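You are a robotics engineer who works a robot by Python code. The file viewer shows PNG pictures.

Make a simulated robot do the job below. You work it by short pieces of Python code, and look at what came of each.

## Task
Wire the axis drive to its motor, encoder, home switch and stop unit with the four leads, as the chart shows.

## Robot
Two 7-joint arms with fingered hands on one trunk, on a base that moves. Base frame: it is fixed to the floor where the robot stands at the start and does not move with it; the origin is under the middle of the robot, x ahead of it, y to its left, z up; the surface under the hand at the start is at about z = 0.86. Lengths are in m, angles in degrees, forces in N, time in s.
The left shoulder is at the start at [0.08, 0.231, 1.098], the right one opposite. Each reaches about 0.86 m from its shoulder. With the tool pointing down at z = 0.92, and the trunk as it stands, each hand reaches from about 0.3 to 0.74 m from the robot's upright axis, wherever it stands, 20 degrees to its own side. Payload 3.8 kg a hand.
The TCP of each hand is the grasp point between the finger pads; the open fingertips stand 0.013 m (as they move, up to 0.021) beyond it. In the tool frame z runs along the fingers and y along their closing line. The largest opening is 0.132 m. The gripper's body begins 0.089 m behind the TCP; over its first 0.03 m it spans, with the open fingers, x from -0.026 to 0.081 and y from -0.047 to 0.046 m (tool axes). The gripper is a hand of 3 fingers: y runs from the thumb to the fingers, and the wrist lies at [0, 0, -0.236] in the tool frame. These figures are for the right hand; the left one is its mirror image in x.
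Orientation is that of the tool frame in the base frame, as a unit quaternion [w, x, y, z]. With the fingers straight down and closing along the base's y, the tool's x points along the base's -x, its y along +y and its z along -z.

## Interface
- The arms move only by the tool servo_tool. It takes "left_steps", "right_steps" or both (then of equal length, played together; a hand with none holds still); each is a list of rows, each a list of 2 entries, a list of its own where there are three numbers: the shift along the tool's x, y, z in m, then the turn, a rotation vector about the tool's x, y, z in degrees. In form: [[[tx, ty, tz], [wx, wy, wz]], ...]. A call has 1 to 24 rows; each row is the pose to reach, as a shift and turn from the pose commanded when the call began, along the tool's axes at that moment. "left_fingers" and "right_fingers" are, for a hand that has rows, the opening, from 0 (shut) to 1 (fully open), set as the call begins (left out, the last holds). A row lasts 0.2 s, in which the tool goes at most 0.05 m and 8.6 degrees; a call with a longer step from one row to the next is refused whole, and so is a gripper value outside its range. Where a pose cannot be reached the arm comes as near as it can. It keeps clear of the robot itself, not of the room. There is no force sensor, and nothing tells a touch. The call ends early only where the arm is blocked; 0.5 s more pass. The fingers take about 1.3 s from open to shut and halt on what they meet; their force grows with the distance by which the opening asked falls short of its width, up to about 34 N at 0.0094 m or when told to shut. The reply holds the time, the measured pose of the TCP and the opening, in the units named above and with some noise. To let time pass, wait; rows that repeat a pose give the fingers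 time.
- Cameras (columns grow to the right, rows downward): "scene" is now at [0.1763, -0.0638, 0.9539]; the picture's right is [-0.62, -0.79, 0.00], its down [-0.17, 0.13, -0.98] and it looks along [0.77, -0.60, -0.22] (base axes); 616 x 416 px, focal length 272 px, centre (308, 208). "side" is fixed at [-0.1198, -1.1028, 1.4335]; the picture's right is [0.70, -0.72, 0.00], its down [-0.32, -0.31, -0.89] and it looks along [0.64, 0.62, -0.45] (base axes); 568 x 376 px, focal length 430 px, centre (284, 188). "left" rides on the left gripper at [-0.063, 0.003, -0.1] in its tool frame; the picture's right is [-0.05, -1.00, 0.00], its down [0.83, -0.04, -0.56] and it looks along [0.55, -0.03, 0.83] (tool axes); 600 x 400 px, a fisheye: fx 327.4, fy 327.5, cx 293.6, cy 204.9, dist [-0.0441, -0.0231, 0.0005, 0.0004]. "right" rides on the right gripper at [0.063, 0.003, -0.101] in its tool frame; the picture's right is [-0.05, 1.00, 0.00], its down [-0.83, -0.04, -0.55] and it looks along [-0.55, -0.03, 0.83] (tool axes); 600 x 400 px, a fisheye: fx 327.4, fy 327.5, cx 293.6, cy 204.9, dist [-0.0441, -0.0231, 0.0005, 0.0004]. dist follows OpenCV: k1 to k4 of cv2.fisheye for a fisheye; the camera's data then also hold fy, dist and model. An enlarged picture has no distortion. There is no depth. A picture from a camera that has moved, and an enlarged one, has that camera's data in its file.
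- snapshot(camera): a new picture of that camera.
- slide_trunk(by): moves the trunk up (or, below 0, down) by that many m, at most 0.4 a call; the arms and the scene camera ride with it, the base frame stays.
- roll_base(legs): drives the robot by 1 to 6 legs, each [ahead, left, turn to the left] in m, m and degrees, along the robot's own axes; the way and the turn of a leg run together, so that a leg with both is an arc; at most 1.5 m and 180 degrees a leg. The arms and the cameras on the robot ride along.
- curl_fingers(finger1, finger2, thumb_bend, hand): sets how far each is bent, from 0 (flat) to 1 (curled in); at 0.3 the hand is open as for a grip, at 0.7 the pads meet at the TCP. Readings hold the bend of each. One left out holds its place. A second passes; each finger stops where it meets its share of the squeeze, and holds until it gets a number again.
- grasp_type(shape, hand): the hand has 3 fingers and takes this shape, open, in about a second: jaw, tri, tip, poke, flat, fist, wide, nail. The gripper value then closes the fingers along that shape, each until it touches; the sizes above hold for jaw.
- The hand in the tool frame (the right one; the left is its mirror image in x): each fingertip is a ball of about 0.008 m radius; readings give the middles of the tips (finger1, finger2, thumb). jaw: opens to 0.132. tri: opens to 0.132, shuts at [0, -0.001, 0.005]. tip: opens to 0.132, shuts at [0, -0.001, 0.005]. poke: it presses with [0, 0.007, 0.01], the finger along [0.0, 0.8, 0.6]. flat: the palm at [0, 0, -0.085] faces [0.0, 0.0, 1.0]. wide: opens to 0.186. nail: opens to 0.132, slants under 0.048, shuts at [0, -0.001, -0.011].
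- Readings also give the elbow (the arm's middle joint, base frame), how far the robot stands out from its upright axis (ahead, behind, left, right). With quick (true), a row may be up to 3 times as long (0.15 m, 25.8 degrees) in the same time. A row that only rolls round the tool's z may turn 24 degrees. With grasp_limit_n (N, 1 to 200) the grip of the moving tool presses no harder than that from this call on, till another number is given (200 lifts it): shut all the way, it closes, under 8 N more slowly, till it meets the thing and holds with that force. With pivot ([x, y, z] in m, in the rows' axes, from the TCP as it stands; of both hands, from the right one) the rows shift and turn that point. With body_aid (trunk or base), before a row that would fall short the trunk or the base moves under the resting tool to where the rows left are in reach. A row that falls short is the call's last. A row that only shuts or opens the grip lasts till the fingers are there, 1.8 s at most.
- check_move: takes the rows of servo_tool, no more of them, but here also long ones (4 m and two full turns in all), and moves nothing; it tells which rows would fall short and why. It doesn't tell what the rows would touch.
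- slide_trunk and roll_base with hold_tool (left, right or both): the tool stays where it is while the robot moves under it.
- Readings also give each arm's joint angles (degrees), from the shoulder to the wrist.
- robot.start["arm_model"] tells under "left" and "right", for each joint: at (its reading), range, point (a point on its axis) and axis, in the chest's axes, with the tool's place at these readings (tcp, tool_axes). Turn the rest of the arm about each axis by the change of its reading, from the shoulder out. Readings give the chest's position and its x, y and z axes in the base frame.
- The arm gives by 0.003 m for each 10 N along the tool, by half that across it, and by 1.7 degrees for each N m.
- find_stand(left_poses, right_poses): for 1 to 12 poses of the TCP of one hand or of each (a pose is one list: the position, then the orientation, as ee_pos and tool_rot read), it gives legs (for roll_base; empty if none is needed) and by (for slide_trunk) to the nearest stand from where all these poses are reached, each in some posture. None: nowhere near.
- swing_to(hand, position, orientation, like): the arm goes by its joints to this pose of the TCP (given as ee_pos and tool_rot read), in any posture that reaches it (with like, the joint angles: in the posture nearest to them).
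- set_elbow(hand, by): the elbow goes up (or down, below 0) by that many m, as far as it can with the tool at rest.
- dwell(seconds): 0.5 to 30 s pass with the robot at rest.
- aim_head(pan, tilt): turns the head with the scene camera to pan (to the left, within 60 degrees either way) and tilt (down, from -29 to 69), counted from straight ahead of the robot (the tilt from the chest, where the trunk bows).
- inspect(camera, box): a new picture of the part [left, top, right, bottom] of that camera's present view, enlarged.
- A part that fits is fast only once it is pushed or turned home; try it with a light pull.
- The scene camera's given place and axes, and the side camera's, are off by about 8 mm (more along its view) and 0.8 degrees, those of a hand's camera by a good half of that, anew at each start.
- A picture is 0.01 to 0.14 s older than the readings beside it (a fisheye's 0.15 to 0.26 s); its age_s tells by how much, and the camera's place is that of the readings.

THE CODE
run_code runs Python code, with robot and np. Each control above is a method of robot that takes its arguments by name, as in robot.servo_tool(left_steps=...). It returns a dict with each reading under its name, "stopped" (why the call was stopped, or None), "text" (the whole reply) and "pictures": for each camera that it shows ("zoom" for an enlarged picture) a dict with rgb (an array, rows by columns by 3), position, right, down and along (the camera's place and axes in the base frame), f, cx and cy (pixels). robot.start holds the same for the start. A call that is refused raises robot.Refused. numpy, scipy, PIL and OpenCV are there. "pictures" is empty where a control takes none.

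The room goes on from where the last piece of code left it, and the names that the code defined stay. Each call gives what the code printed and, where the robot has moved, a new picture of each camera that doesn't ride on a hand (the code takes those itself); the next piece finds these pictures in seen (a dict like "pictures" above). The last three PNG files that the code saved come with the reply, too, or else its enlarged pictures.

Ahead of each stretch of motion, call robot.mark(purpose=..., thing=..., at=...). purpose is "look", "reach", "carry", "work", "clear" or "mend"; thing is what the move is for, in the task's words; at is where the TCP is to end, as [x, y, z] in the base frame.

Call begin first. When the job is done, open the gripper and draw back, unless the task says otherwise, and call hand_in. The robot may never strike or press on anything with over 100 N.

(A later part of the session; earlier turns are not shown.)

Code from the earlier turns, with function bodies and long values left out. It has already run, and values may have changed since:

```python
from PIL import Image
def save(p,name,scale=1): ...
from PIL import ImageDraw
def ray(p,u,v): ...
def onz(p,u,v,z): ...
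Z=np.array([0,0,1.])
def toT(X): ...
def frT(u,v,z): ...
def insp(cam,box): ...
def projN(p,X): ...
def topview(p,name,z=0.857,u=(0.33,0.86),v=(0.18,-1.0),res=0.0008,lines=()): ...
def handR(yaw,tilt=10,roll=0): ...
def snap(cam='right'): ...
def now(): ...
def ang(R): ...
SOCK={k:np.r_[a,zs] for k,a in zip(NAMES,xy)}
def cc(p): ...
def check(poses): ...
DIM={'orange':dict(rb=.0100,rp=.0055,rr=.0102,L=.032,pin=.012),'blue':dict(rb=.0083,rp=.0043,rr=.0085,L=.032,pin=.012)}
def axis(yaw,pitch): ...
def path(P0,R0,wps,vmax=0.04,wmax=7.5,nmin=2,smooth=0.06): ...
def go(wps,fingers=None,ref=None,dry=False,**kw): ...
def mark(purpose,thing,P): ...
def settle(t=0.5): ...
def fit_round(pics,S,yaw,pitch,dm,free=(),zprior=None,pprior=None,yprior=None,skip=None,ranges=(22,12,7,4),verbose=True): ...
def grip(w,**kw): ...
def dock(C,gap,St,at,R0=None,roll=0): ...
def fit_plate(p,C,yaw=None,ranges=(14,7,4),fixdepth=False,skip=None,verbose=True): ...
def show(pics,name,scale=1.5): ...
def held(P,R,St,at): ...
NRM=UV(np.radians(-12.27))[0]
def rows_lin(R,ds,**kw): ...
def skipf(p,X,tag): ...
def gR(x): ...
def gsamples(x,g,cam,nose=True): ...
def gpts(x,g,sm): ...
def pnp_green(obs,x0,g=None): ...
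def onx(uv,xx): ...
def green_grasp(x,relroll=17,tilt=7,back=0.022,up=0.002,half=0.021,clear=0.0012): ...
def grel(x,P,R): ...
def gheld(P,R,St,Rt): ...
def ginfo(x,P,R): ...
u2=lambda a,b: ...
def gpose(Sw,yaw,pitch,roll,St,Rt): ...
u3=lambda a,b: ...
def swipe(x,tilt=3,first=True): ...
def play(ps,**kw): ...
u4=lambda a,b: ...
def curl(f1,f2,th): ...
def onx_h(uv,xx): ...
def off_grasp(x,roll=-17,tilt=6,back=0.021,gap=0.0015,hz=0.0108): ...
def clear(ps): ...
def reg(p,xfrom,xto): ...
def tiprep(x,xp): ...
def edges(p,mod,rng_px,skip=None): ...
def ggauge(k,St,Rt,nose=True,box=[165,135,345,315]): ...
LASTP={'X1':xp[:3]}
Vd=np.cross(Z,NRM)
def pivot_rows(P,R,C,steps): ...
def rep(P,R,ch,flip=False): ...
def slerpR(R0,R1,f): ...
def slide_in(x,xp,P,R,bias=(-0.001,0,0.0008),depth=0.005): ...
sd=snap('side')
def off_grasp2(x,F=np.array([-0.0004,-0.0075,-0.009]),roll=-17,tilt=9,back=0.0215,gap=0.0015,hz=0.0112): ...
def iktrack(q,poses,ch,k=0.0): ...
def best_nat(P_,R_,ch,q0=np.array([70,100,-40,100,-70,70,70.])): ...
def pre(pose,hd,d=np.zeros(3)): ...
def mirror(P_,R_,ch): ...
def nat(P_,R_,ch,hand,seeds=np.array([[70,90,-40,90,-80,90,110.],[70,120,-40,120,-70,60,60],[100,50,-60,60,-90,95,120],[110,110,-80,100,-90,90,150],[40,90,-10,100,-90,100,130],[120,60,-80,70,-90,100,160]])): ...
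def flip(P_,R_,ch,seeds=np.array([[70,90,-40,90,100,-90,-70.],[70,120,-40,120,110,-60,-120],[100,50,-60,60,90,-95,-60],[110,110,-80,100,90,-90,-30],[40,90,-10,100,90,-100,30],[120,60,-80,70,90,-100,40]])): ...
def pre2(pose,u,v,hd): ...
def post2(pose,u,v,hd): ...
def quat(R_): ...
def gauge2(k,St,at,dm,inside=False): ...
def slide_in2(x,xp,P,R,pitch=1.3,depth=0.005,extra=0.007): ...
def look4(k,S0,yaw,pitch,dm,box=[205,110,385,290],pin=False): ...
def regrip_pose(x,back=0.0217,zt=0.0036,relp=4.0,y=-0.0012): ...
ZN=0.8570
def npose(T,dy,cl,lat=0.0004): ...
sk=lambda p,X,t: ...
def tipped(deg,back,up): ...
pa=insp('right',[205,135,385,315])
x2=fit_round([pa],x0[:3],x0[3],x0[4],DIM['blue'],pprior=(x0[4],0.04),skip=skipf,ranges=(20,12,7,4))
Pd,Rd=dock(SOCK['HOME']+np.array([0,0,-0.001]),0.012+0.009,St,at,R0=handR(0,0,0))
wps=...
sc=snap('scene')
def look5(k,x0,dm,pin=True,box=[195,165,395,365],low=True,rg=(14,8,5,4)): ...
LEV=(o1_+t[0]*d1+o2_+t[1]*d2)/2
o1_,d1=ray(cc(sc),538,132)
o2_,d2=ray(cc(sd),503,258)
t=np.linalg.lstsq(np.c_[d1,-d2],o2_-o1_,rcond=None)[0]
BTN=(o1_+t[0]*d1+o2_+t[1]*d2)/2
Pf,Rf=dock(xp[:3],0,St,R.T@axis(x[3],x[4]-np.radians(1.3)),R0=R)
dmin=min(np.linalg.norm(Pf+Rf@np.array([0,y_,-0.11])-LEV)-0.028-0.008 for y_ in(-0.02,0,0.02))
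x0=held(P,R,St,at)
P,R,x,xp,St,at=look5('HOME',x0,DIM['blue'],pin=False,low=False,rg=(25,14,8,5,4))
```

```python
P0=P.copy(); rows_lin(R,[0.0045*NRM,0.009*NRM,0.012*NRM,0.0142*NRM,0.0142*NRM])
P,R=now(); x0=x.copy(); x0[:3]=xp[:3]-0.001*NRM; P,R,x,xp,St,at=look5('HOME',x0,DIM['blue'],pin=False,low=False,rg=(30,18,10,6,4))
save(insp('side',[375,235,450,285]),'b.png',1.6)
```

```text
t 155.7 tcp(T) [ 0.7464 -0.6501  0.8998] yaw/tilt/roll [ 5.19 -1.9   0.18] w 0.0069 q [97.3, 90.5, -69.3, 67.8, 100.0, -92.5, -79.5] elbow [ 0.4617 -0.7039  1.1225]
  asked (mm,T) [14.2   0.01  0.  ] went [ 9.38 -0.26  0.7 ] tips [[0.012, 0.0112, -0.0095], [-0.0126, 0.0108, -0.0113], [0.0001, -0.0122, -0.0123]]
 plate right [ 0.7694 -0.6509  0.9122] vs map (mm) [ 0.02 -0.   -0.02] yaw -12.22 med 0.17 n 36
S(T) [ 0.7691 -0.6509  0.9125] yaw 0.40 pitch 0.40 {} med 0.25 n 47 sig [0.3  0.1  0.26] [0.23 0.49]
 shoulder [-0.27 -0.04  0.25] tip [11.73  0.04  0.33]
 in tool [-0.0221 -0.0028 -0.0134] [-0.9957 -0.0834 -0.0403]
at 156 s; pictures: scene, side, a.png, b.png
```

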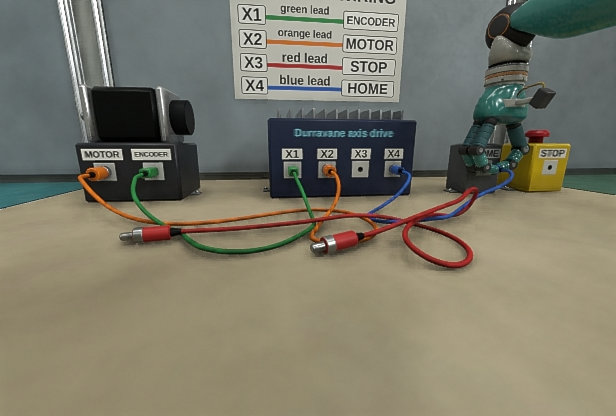

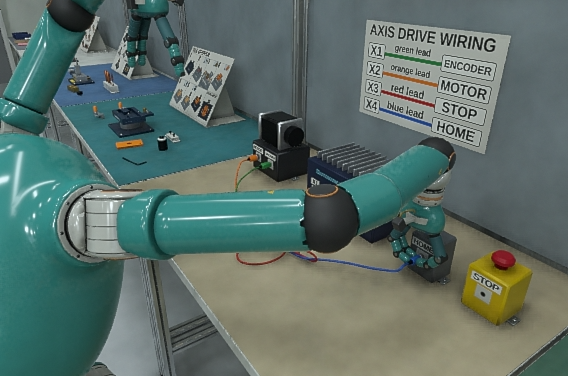

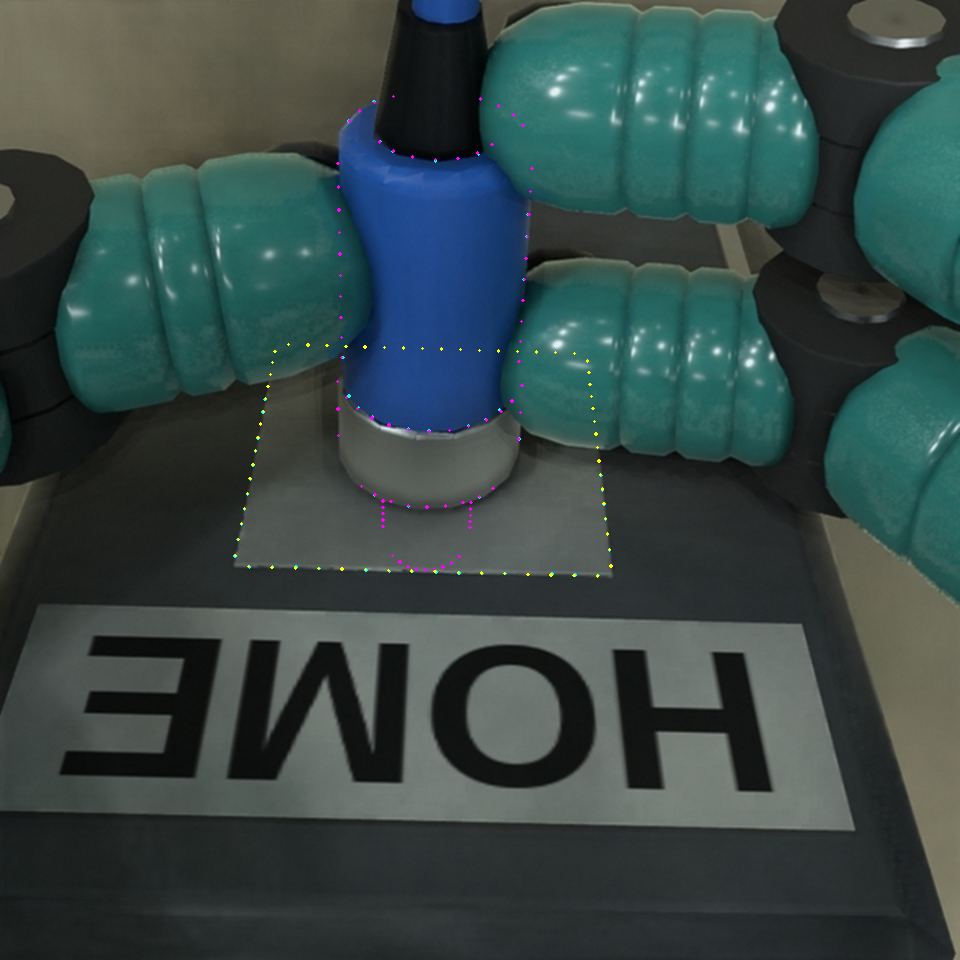

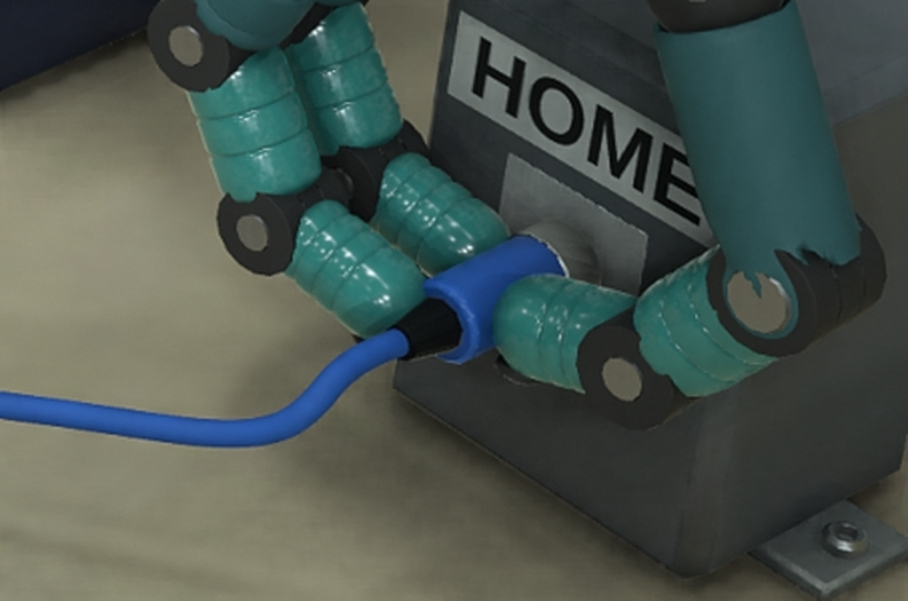

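```python
mark('work','blue plug in HOME: light pull',P)
rows_lin(R,[-0.0055*NRM,-0.0095*NRM,-0.0095*NRM])
P,R,x,xp,St,at=look5('HOME',x,DIM['blue'],pin=False,low=False)
sc=snap('scene'); pw=insp('scene',[290,160,520,290]); save(pw,'b.png',2.0)
pl=insp('scene',[105,195,255,270]); save(pl,'c.png',1.6)
```

```text
t 156.7 tcp(T) [ 0.7449 -0.6495  0.8993] yaw/tilt/roll [ 5.19 -1.5   0.18] w 0.007 q [96.9, 91.6, -68.9, 69.5, 100.3, -91.9, -78.7] elbow [ 0.4574 -0.7072  1.1311]
  asked (mm,T) [-9.5 -0.  -0. ] went [-1.45  0.61 -0.58] tips [[0.0124, 0.0097, -0.0112], [-0.0126, 0.0108, -0.0113], [0.0001, -0.0122, -0.0123]]
 plate right [ 0.7685 -0.6504  0.9114] vs map (mm) [ 0.01 -0.   -0.01] yaw -12.23 med 0.11 n 36
S(T) [ 0.7682 -0.6504  0.9117] yaw 0.23 pitch -0.15 {} med 0.31 n 47 sig [0.31 0.11 0.27] [0.23 0.49]
 shoulder [-0.26 -0.03  0.28] tip [11.74  0.02  0.25]
 in tool [-0.0228 -0.003  -0.013 ] [-0.996  -0.0864 -0.0237]
at 157 s; pictures: scene, side, a.png, b.png, c.png
```

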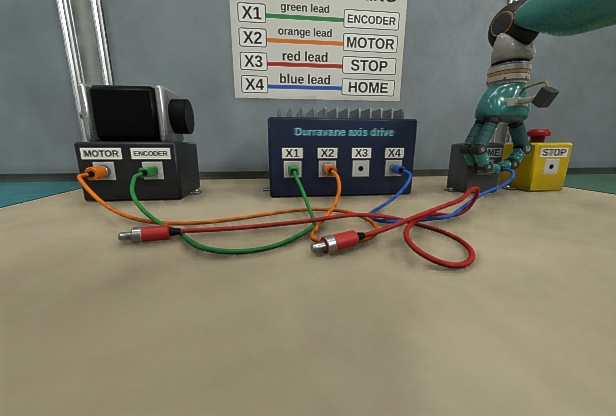

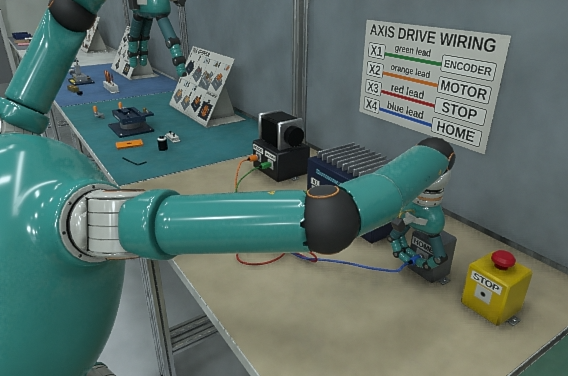

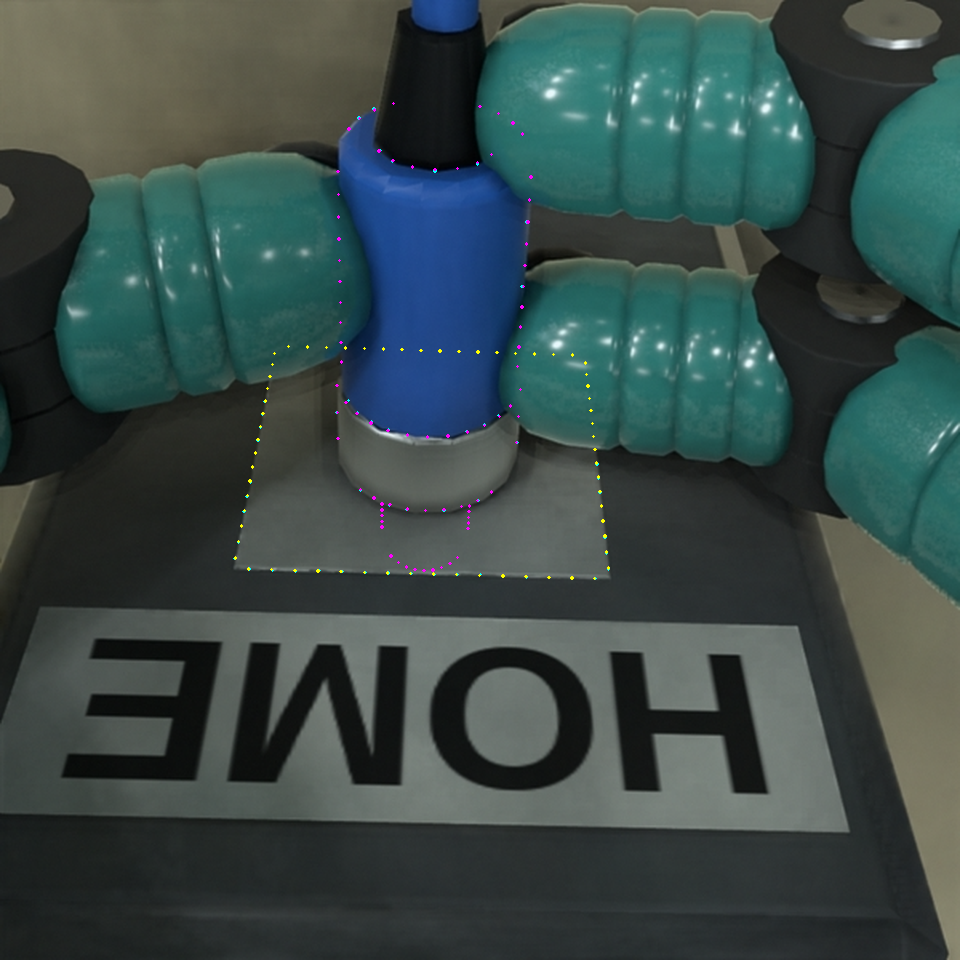

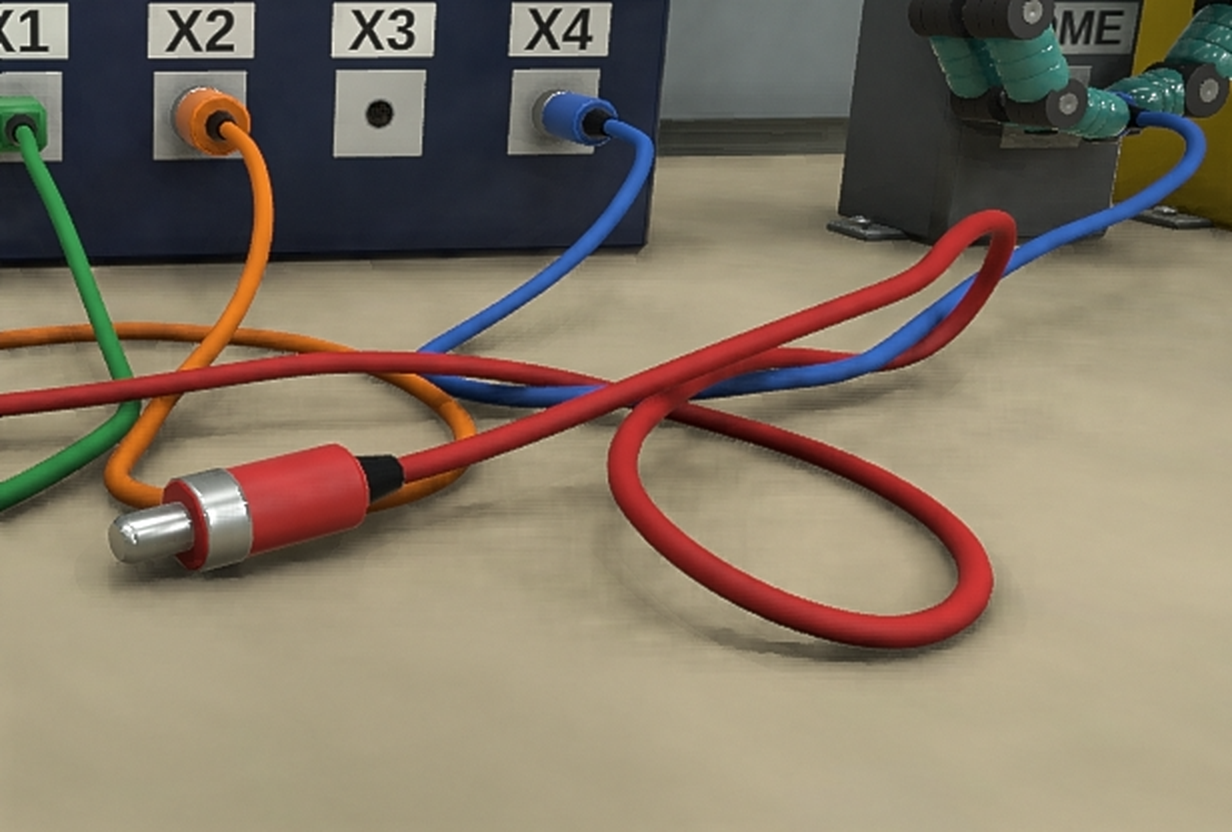

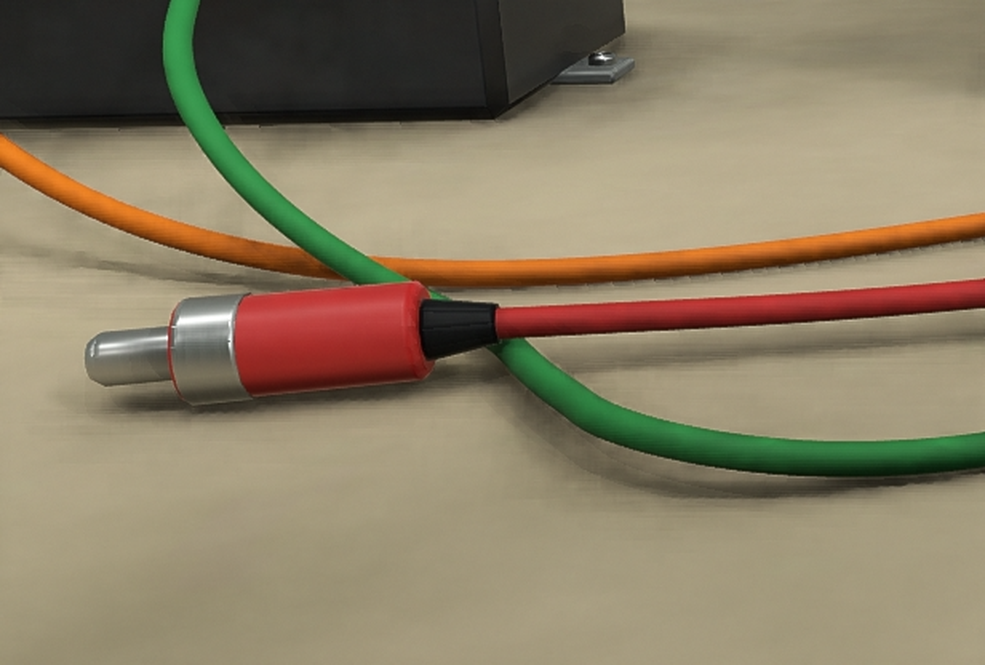

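```python
pB=insp('scene',[295,215,385,275]); S0=onz(cc(pw),190/2,522/2,0.871)
xB=fit_round([pB],S0,np.radians(125),-0.03,DIM['red'],zprior=(0.871,0.00005),skip=skipf,ranges=(25,14,7,4)); show([pB],'a.png',1.5)
pA=insp('scene',[108,205,198,265]); S0=onz(cc(pl),190/1.6,350/1.6,0.871)
xA=fit_round([pA],S0,np.radians(100),-0.05,DIM['red'],zprior=(0.871,0.00005),skip=skipf,ranges=(25,14,7,4)); show([pA],'b.png',1.5)
a=axis(xB[3],0); Rg=handR(np.degrees(xB[3]),0,0); Pg=xB[:3]-0.0205*a; Pg[2]=ZN
Pd,Rd=dock(SOCK['STOP'],-0.007,St,at,R0=handR(0,0,0))
P,R=now()
check([(P+0.05*Z-0.025*NRM,R),(frT(0.62,-0.45,0.97),slerpR(R,Rg,0.5)),(Pg+0.06*Z,Rg),(Pg,Rg),(Pg+0.09*Z,Rg),(frT(0.58,-0.55,0.96),slerpR(Rg,Rd,0.55)),(Pd-0.06*NRM+0.02*Z,Rd),(Pd,Rd)])
```

```text
S(T) [ 0.5217 -0.3001  0.871 ] yaw 112.24 pitch -1.97 {} med 0.13 n 63 sig [0.14 0.09 0.05] [1.11 0.55]
S(T) [ 0.5689 -0.124   0.871 ] yaw 97.89 pitch -1.16 {} med 0.19 n 87 sig [0.19 0.07 0.05] [0.27 0.14]
every row is in reach
right fingertips at the last pose, as now bent (base frame): [[0.556, -0.92, 0.911], [0.58, -0.922, 0.91], [0.565, -0.944, 0.913]]
at 157 s; pictures: scene, side, a.png, b.png
```

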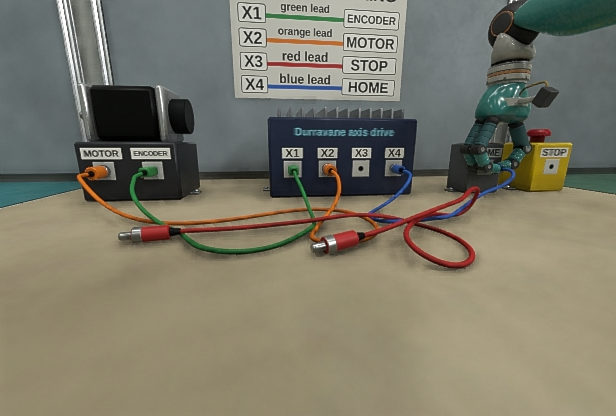

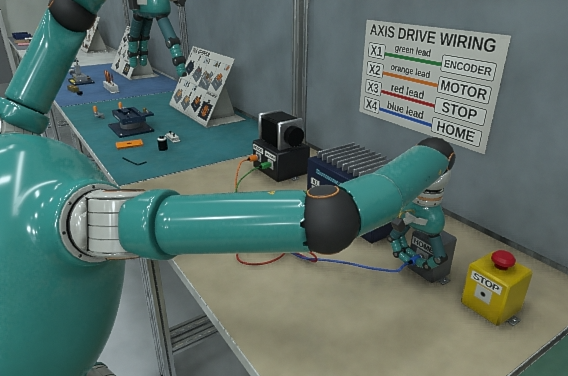

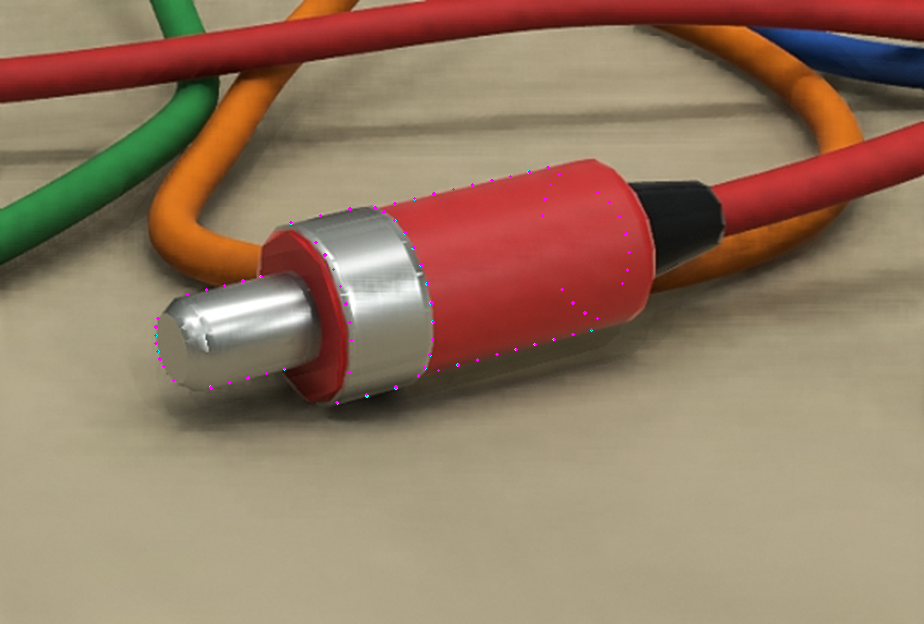

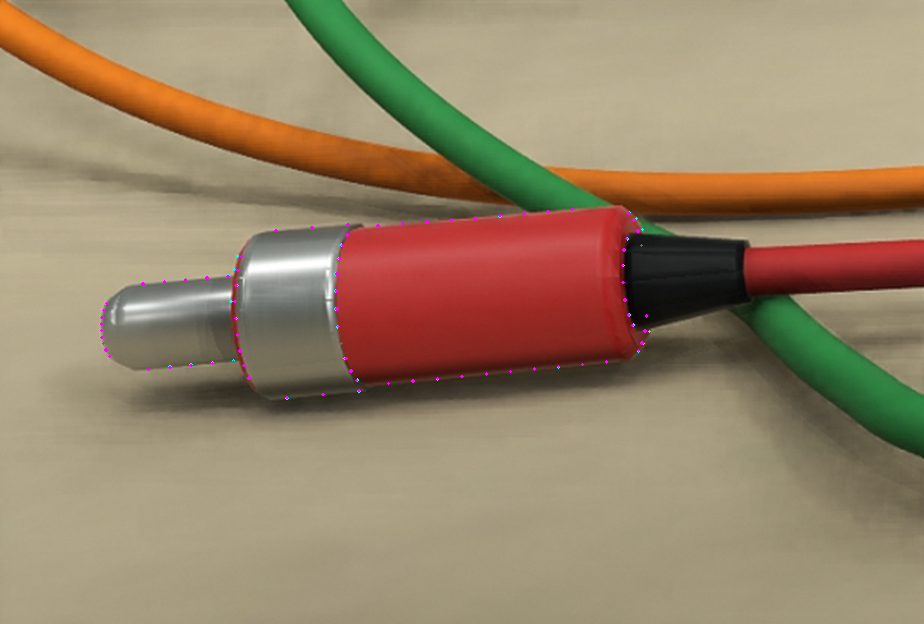

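```python
P,R=now()
wps=[(P+0.035*Z-0.018*NRM,R),(frT(0.665,-0.56,0.965),slerpR(R,Rg,0.25)),(frT(0.565,-0.38,0.955),slerpR(R,Rg,0.8)),(Pg+0.052*Z,Rg)]
ps=go(wps,dry=True,vmax=0.035,wmax=8,smooth=0.04)
mark('clear','blue plug in HOME',wps[0][0])
P,R=grip(0.235)
mark('reach','red plug for STOP',Pg)
go(wps,vmax=0.035,wmax=8,smooth=0.04); P,R=settle()
pa=insp('right',[170,60,430,320]); 
x=fit_round([pa],xB[:3]-0.0015*Z,xB[3],xB[4],DIM['red'],pprior=(xB[4],0.02),skip=skipf,ranges=(20,12,7,4)); show([pa],'a.png',1.7)
```

```text
16 every row is in reach
right fingertips at the last pose, as now bent (base frame): [[0.442, -0.439, 0.92], [0.437, -0.415, 0.92], [0.463, -0.423, 0.922]]
t 158.1 tcp(T) [ 0.7443 -0.6512  0.8991] yaw/tilt/roll [ 5.06 -1.59  0.22] w 0.0302 q [96.8, 91.8, -69.0, 69.8, 100.3, -91.9, -78.6] elbow [ 0.4555 -0.7062  1.1287]
  tips [[0.0128, 0.0228, -0.0109], [-0.0123, 0.0241, -0.0096], [0.0001, -0.0257, -0.0118]] [0.65, 0.65, 0.49]
t 161.8 tcp(T) [ 0.5296 -0.3195  0.9079] yaw/tilt/roll [112.19  -0.21   0.  ] w 0.0303 q [108.0, 71.7, -63.4, 127.1, 101.1, -93.8, -106.7] elbow [ 0.5321 -0.6182  1.1217]
  off target (mm, T) [ 0.14 -0.48 -1.14] deg [-0.21 -0.03 -0.05] tips [[0.0128, 0.0228, -0.0109], [-0.0123, 0.0241, -0.0096], [0.0001, -0.0257, -0.0118]]
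t 162.3 tcp(T) [ 0.5295 -0.3194  0.9083] yaw/tilt/roll [112.07  -0.13   0.01] w 0.0303 q [108.0, 71.8, -63.3, 127.1, 101.2, -93.7, -106.6] elbow [ 0.5321 -0.6182  1.1217]
  tips [[0.0128, 0.0228, -0.0109], [-0.0123, 0.0241, -0.0096], [0.0001, -0.0257, -0.0118]] [0.65, 0.65, 0.49]
S(T) [ 0.5219 -0.2995  0.8681] yaw 108.27 pitch -2.95 {} med 0.37 n 86 sig [0.09 0.42 0.65] [0.27 0.55]
at 162 s; pictures: scene, side, a.png
```

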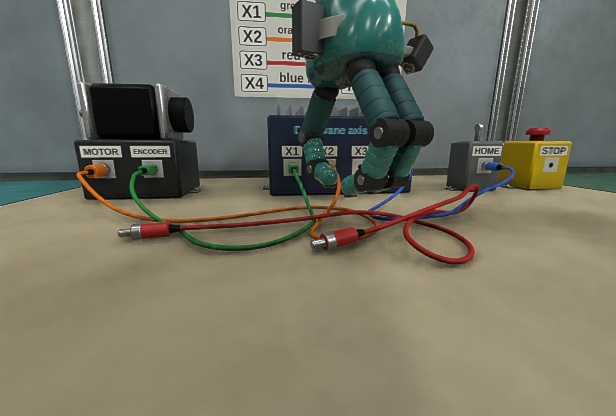

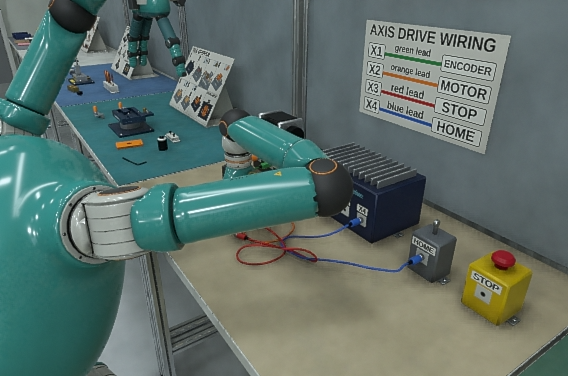

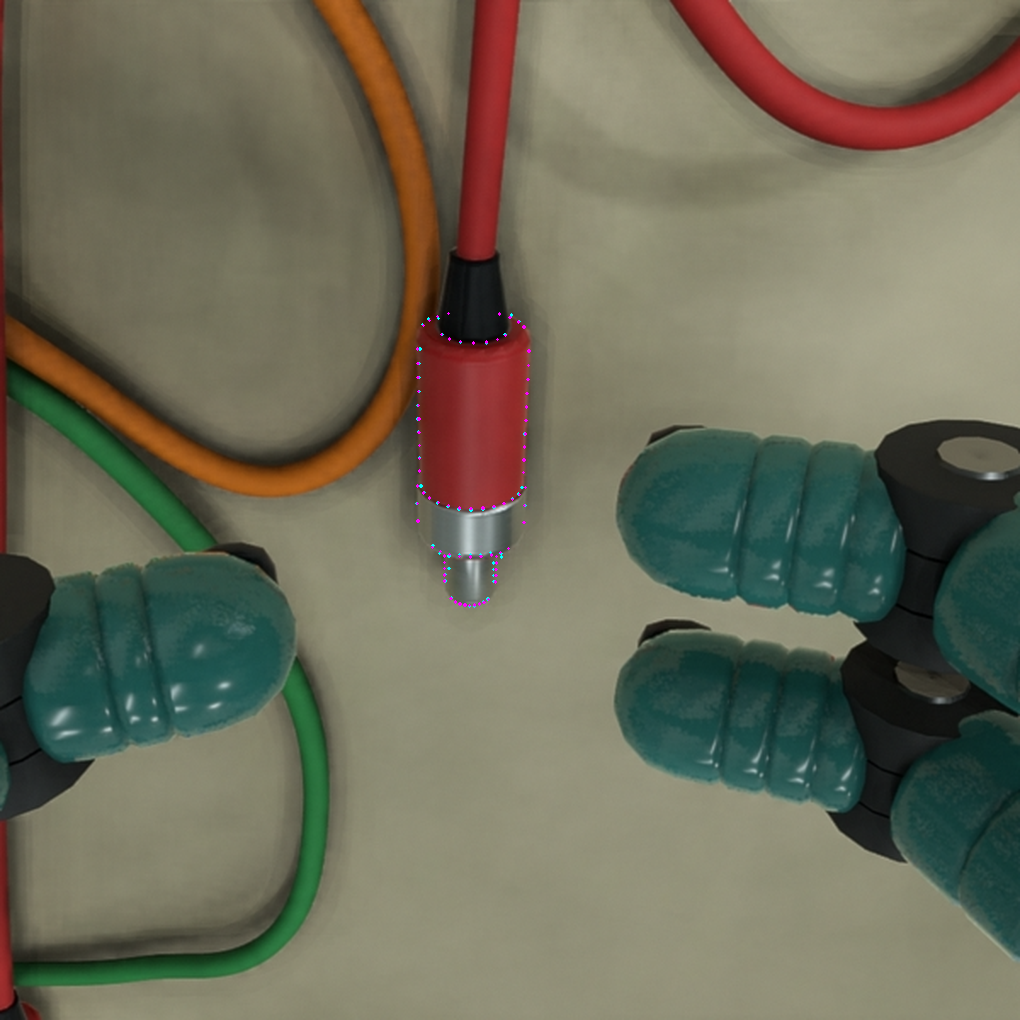

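```python
cam=cc(pa)['position']; x[:3]=cam+(x[:3]-cam)*(0.8692-cam[2])/(x[2]-cam[2]); a=axis(x[3],0); l=np.cross(Z,a); yw=np.degrees(x[3]); ca=cc(pa)
pc=insp('scene',[270,205,390,285]); im=Image.fromarray(pc['rgb']).resize((1232,832),Image.BICUBIC); d=ImageDraw.Draw(im)
for nm,pts in (('orange',((418,200),(415,330),(385,420),(335,465),(270,480),(190,455),(100,395))),('green',((100,440),(190,535),(290,680),(315,800)))):
    for z_,col in((0.864,'yellow'),(0.868,'cyan'),(0.872,'magenta')):
        Xs=[onz(ca,p_[0]/1.7,p_[1]/1.7,z_) for p_ in pts]
        for X in Xs: u_,v_=projN(cc(pc),X+0.0018*Z)*2; d.ellipse([u_-3,v_-3,u_+3,v_+3],fill=col)
        if z_==0.864: print(nm,[np.round([(X-x[:3])@a,(X-x[:3])@l],3).tolist() for X in Xs])
im.save('b.png'); print(toT(x[:3]))
```

```text
orange [[-0.046, -0.007], [-0.029, -0.008], [-0.015, -0.012], [-0.008, -0.02], [-0.005, -0.03], [-0.009, -0.041], [-0.018, -0.053]]
green [[-0.011, -0.054], [0.005, -0.043], [0.033, -0.03], [0.06, -0.027]]
[ 0.5222 -0.3001  0.8692]
at 162 s; pictures: b.png
```

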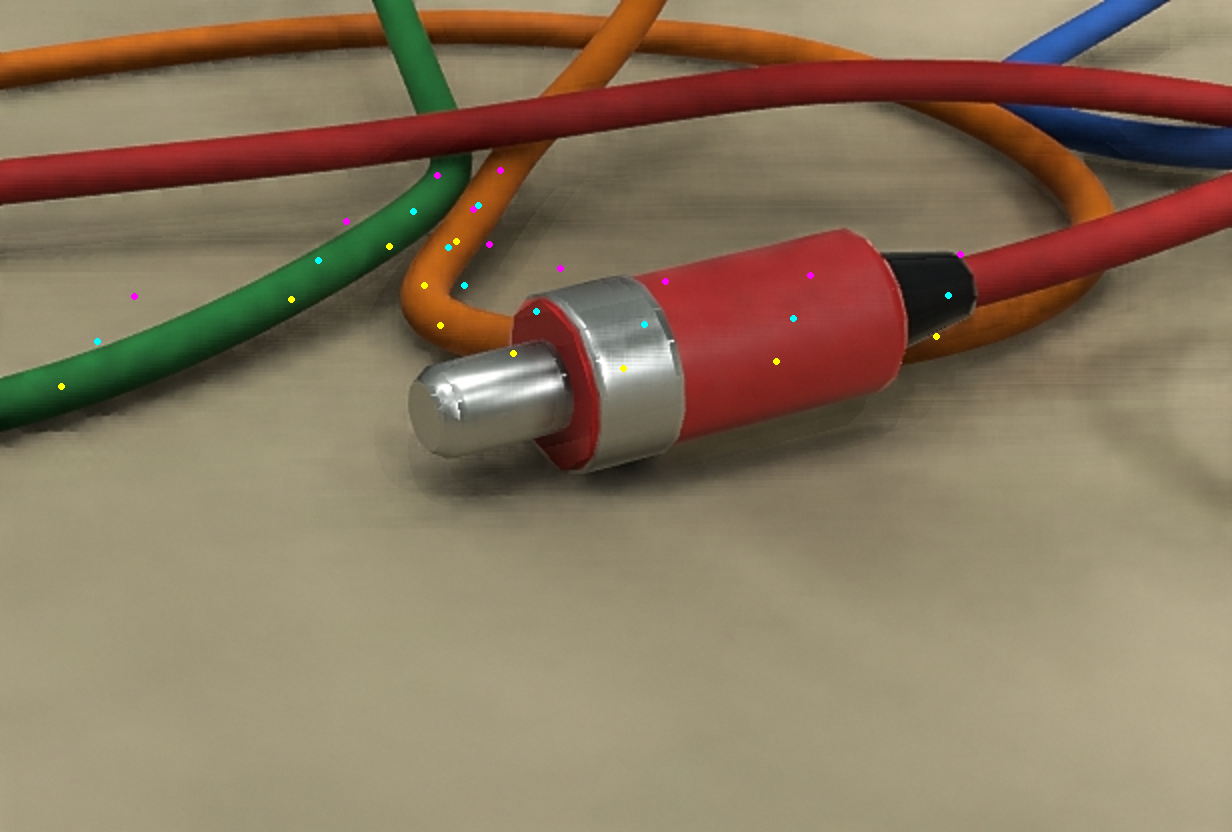

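```python
def npose(T,cl,lat,roll=0):
    p_=x[:3]+T*a+lat*l; p_[2]=0.8566+cl; return p_,handR(yw,0,roll)
mark('reach','red plug for STOP',npose(-0.0205,0,0)[0])
go([npose(0.008,0.022,0.003,-1),npose(0.0095,0.0035,0.003,-2)],fingers=0.197,vmax=0.016,smooth=0.03)
P,R=now(); print('clearance',P[2]-0.8566)
go([npose(0.002,0.0012,0.003,-2),npose(-0.0225,0.0008,0.0025,-1)],vmax=0.008,smooth=0.02); P,R=settle()
pa=insp('right',[185,115,395,325])
x2=fit_round([pa],x[:3],x[3],x[4],DIM['red'],pprior=(x[4],0.02),skip=skipf,ranges=(30,18,10,6,4)); show([pa],'a.png',1.6); print('in tool',R.T@(x2[:3]-P),R.T@axis(x2[3],x2[4]))
save(insp('scene',[270,195,400,285]),'b.png',1.7)
```

```text
t 163.8 tcp(T) [ 0.5158 -0.2908  0.861 ] yaw/tilt/roll [108.45  -0.1   -2.28] w 0.0256 q [104.5, 65.5, -67.1, 129.7, 91.6, -90.2, -96.0] elbow [ 0.5427 -0.5899  1.0914]
  off target (mm, T) [-0.55  1.18  0.9 ] deg [-0.07 -0.29  0.18] tips [[0.0113, 0.0212, -0.0111], [-0.012, 0.0216, -0.0103], [0.0003, -0.0219, -0.0117]]
clearance 0.004400099369764043
t 165.3 tcp(T) [ 0.5268 -0.3209  0.8568] yaw/tilt/roll [108.34   0.08  -0.95] w 0.0258 q [101.8, 71.5, -66.1, 130.0, 92.8, -89.1, -101.8] elbow [ 0.5284 -0.6229  1.0948]
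  off target (mm, T) [-0.04  1.33 -0.55] deg [0.07 0.05 0.07] tips [[0.0113, 0.0212, -0.0111], [-0.012, 0.021, -0.0116], [0.0003, -0.0219, -0.0117]]
t 165.8 tcp(T) [ 0.5268 -0.3209  0.8568] yaw/tilt/roll [108.37   0.04  -0.99] w 0.0258 q [101.8, 71.5, -66.1, 130.0, 92.8, -89.2, -101.8] elbow [ 0.5284 -0.6229  1.0948]
  tips [[0.0113, 0.0212, -0.0111], [-0.012, 0.021, -0.0116], [0.0003, -0.0219, -0.0117]] [0.67, 0.67, 0.52]
S(T) [ 0.5228 -0.3     0.8684] yaw 110.16 pitch -1.89 {} med 0.41 n 87 sig [0.05 0.21 0.2 ] [0.16 0.25]
in tool [-0.0211 -0.0029 -0.0115] [-0.9989  0.0319  0.0331]
at 166 s; pictures: scene, side, a.png, b.png
```

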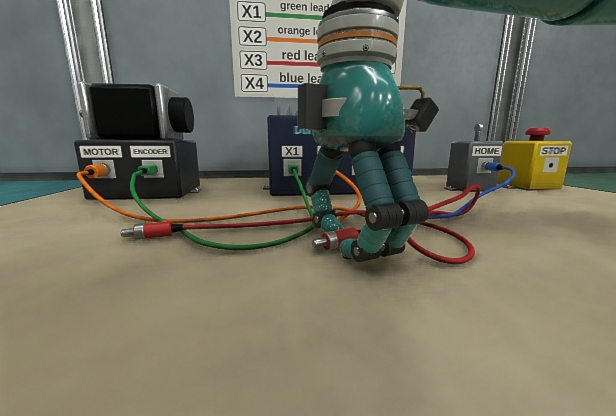

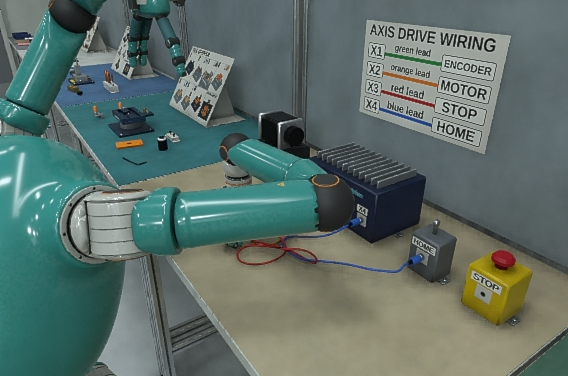

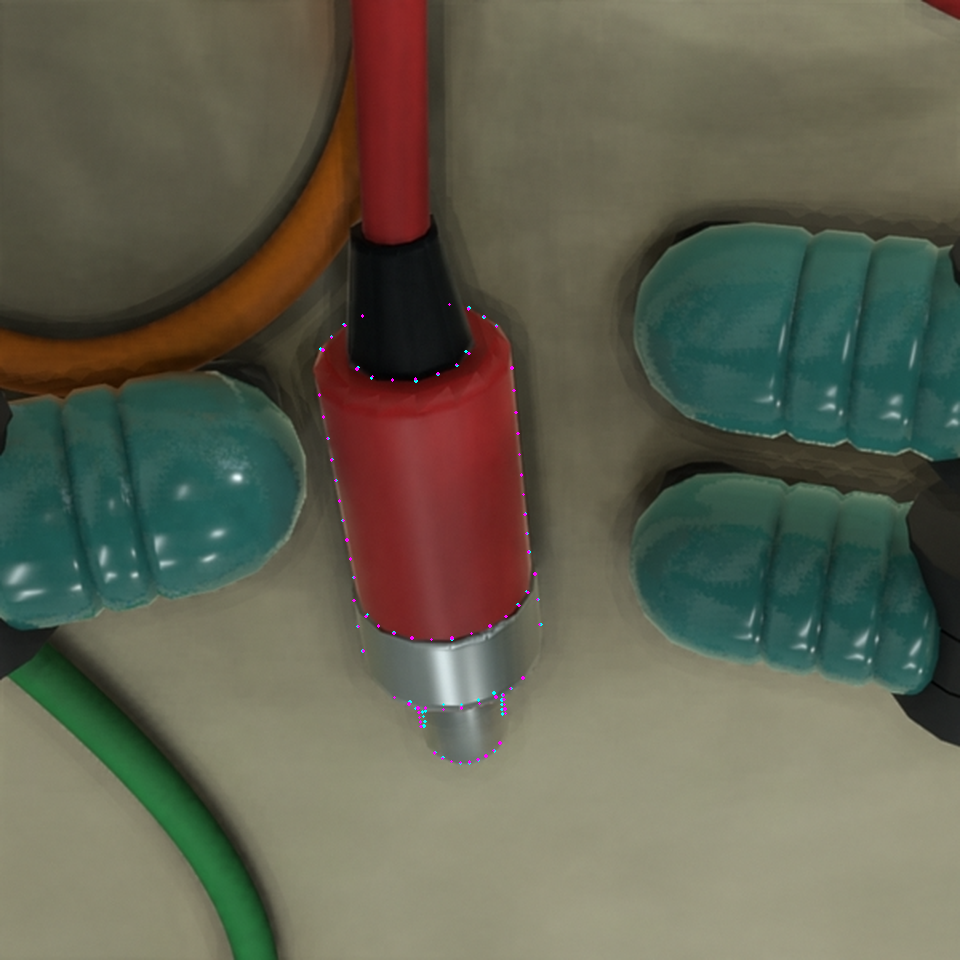

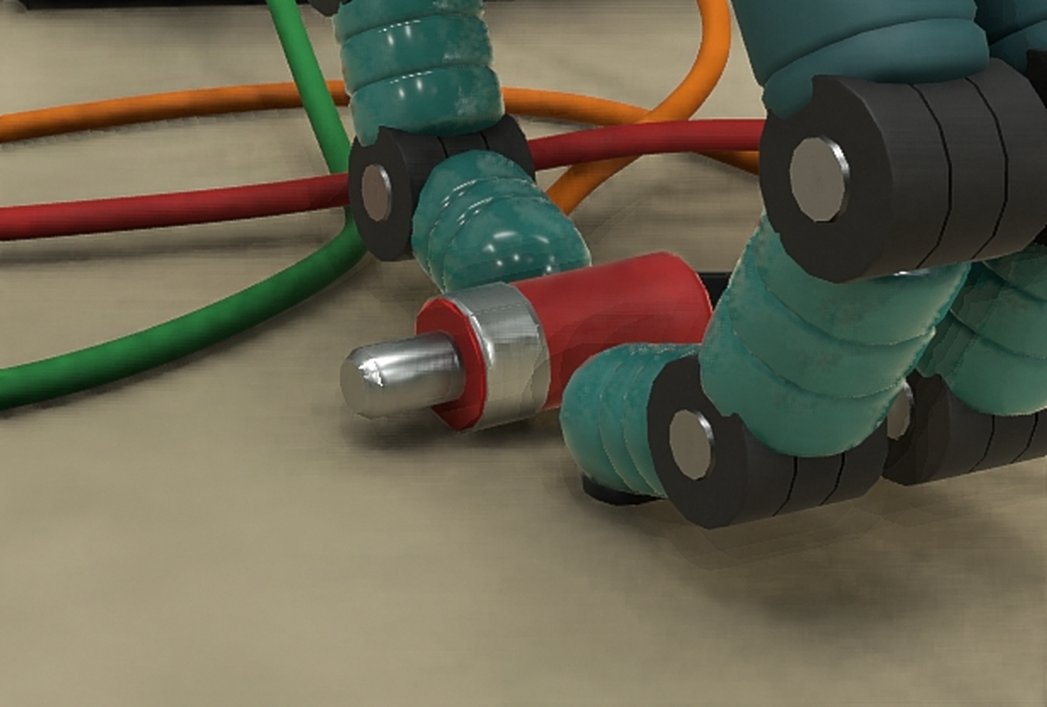

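```python
P,R=grip(0); P,R=settle(0.6)
pa=insp('right',[205,135,385,315])
x2=fit_round([pa],x2[:3]+0.002*l,x2[3]-0.04,x2[4],DIM['red'],pprior=(0,0.04),skip=skipf,ranges=(30,18,10,6,4)); show([pa],'a.png',1.4)
St,at=R.T@(x2[:3]-P),R.T@axis(x2[3],x2[4]); print(St,at)
Pd,Rd=dock(SOCK['STOP']+np.array([0,0,-0.001]),0.012+0.009,St,at,R0=handR(0,0,0)); print(ang(Rd))
wps=[(P+0.05*Z,R),(frT(0.55,-0.37,0.975),slerpR(R,Rd,0.2)),(frT(0.58,-0.57,0.975),slerpR(R,Rd,0.6)),(frT(0.655,-0.765,0.945),slerpR(R,Rd,0.93)),(Pd-0.014*NRM+0.010*Z,Rd),(Pd,Rd)]
ps=path(P,R,wps,vmax=0.038,wmax=8,smooth=0.03); print(len(ps)); check(wps)
Pf,Rf=dock(SOCK['STOP']+0.002*NRM,0,St,at,R0=handR(0,0,0)); print('palm centre',toT(Pf+Rf@np.array([0,0,-0.11])),'palm underside',toT(Pf+Rf@np.array([-0.02,0,-0.085])))
```

```text
t 167.3 tcp(T) [ 0.5279 -0.3221  0.8572] yaw/tilt/roll [108.39  -0.02  -1.02] w 0.0082 q [101.8, 71.5, -66.2, 129.9, 92.7, -89.1, -101.9] elbow [ 0.5284 -0.6229  1.0948]
  tips [[0.0123, 0.0104, -0.0113], [-0.012, 0.0113, -0.0109], [-0.0004, -0.0143, -0.0131]] [0.73, 0.73, 0.56]
t 167.9 tcp(T) [ 0.5279 -0.3219  0.8573] yaw/tilt/roll [108.4   -0.02  -1.02] w 0.0081 q [101.8, 71.5, -66.2, 129.9, 92.7, -89.1, -101.9] elbow [ 0.5284 -0.6229  1.0948]
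  tips [[0.0123, 0.0104, -0.0113], [-0.012, 0.0113, -0.0109], [-0.0004, -0.0143, -0.0131]] [0.73, 0.73, 0.89]
S(T) [ 0.523  -0.3014  0.8697] yaw 107.09 pitch -3.79 {} med 0.55 n 65 sig [0.05 0.29 0.27] [0.14 0.25]
[-0.021  -0.002  -0.0124] [-0.9976 -0.0215  0.0663]
[ 1.2621  3.7991 -0.0399]
19
every row is in reach
right fingertips at the last pose, as now bent (base frame): [[0.531, -0.912, 0.905], [0.555, -0.916, 0.907], [0.538, -0.938, 0.908]]
palm centre [ 0.7428 -0.7873  1.0089] palm underside [ 0.7644 -0.7868  0.9853]
at 168 s; pictures: scene, side, a.png
```

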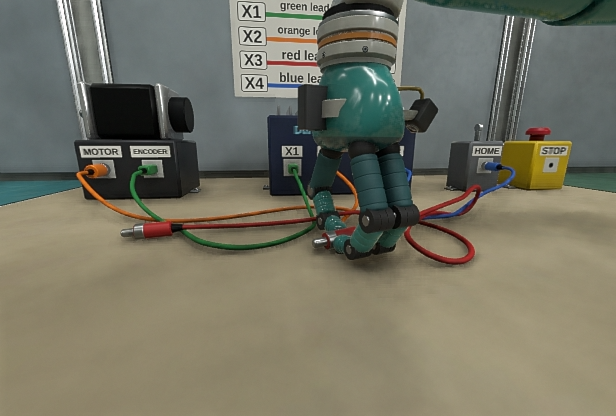

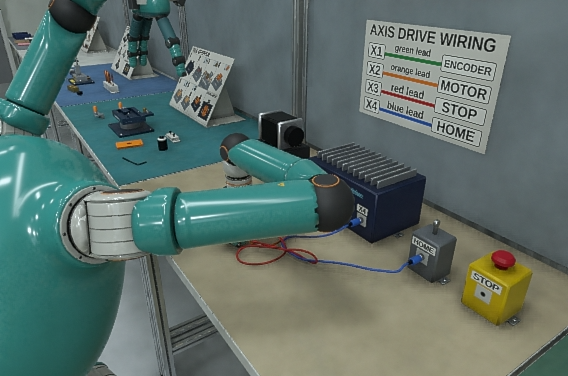

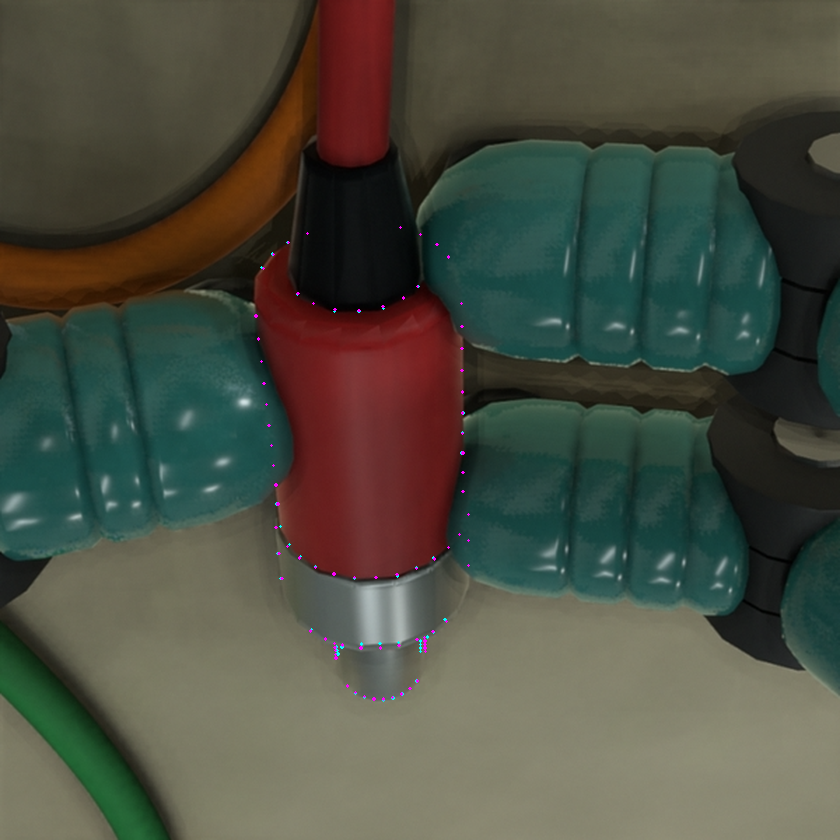

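```python
mark('carry','red plug to STOP',Pd)
go(wps,vmax=0.034,wmax=7.5,smooth=0.03); P,R=settle()
LASTP['STOP']=SOCK['STOP']+0.001*NRM-0.001*Vd-0.001*Z
P,R,x,xp,St,at=look5('STOP',held(P,R,St,at),DIM['red'],rg=(25,14,8,5,4))
sc=snap('scene'); topview(cc(sc),'c.png',z=0.867,u=(0.33,0.80),v=(0.1,-0.85))
```

```text
t 172.6 tcp(T) [ 0.726  -0.7892  0.8948] yaw/tilt/roll [ 1.16  3.69 -0.04] w 0.0076 q [90.6, 101.1, -72.2, 59.4, 106.5, -83.6, -95.6] elbow [ 0.4167 -0.7383  1.1371]
  off target (mm, T) [-1.06 -2.   -3.36] deg [ 0.02  0.11 -0.1 ] tips [[0.0123, 0.0104, -0.0113], [-0.012, 0.0113, -0.0109], [-0.0004, -0.0143, -0.0131]]
t 173.2 tcp(T) [ 0.7258 -0.7891  0.8947] yaw/tilt/roll [ 1.18  3.74 -0.09] w 0.0074 q [90.6, 101.2, -72.2, 59.6, 106.5, -83.5, -95.5] elbow [ 0.4167 -0.7383  1.1371]
  tips [[0.0123, 0.0104, -0.0113], [-0.012, 0.0113, -0.0109], [0.0001, -0.014, -0.0119]] [0.73, 0.73, 0.57]
 plate right [ 0.7703 -0.7925  0.9111] vs map (mm) [ 0.35 -0.02 -0.21] yaw -12.31 med 0.37 n 60
S(T) [ 0.7466 -0.7914  0.9083] yaw -1.56 pitch 0.62 {} med 0.30 n 70 sig [0.29 0.09 0.26] [0.12 0.28]
 shoulder [-23.68   1.15  -2.8 ] tip [-11.68   0.83  -2.67]
 in tool [-0.0215 -0.0028 -0.0122] [-0.9974 -0.0478  0.0543]
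at 173 s; pictures: scene, side, a.png, c.png
```

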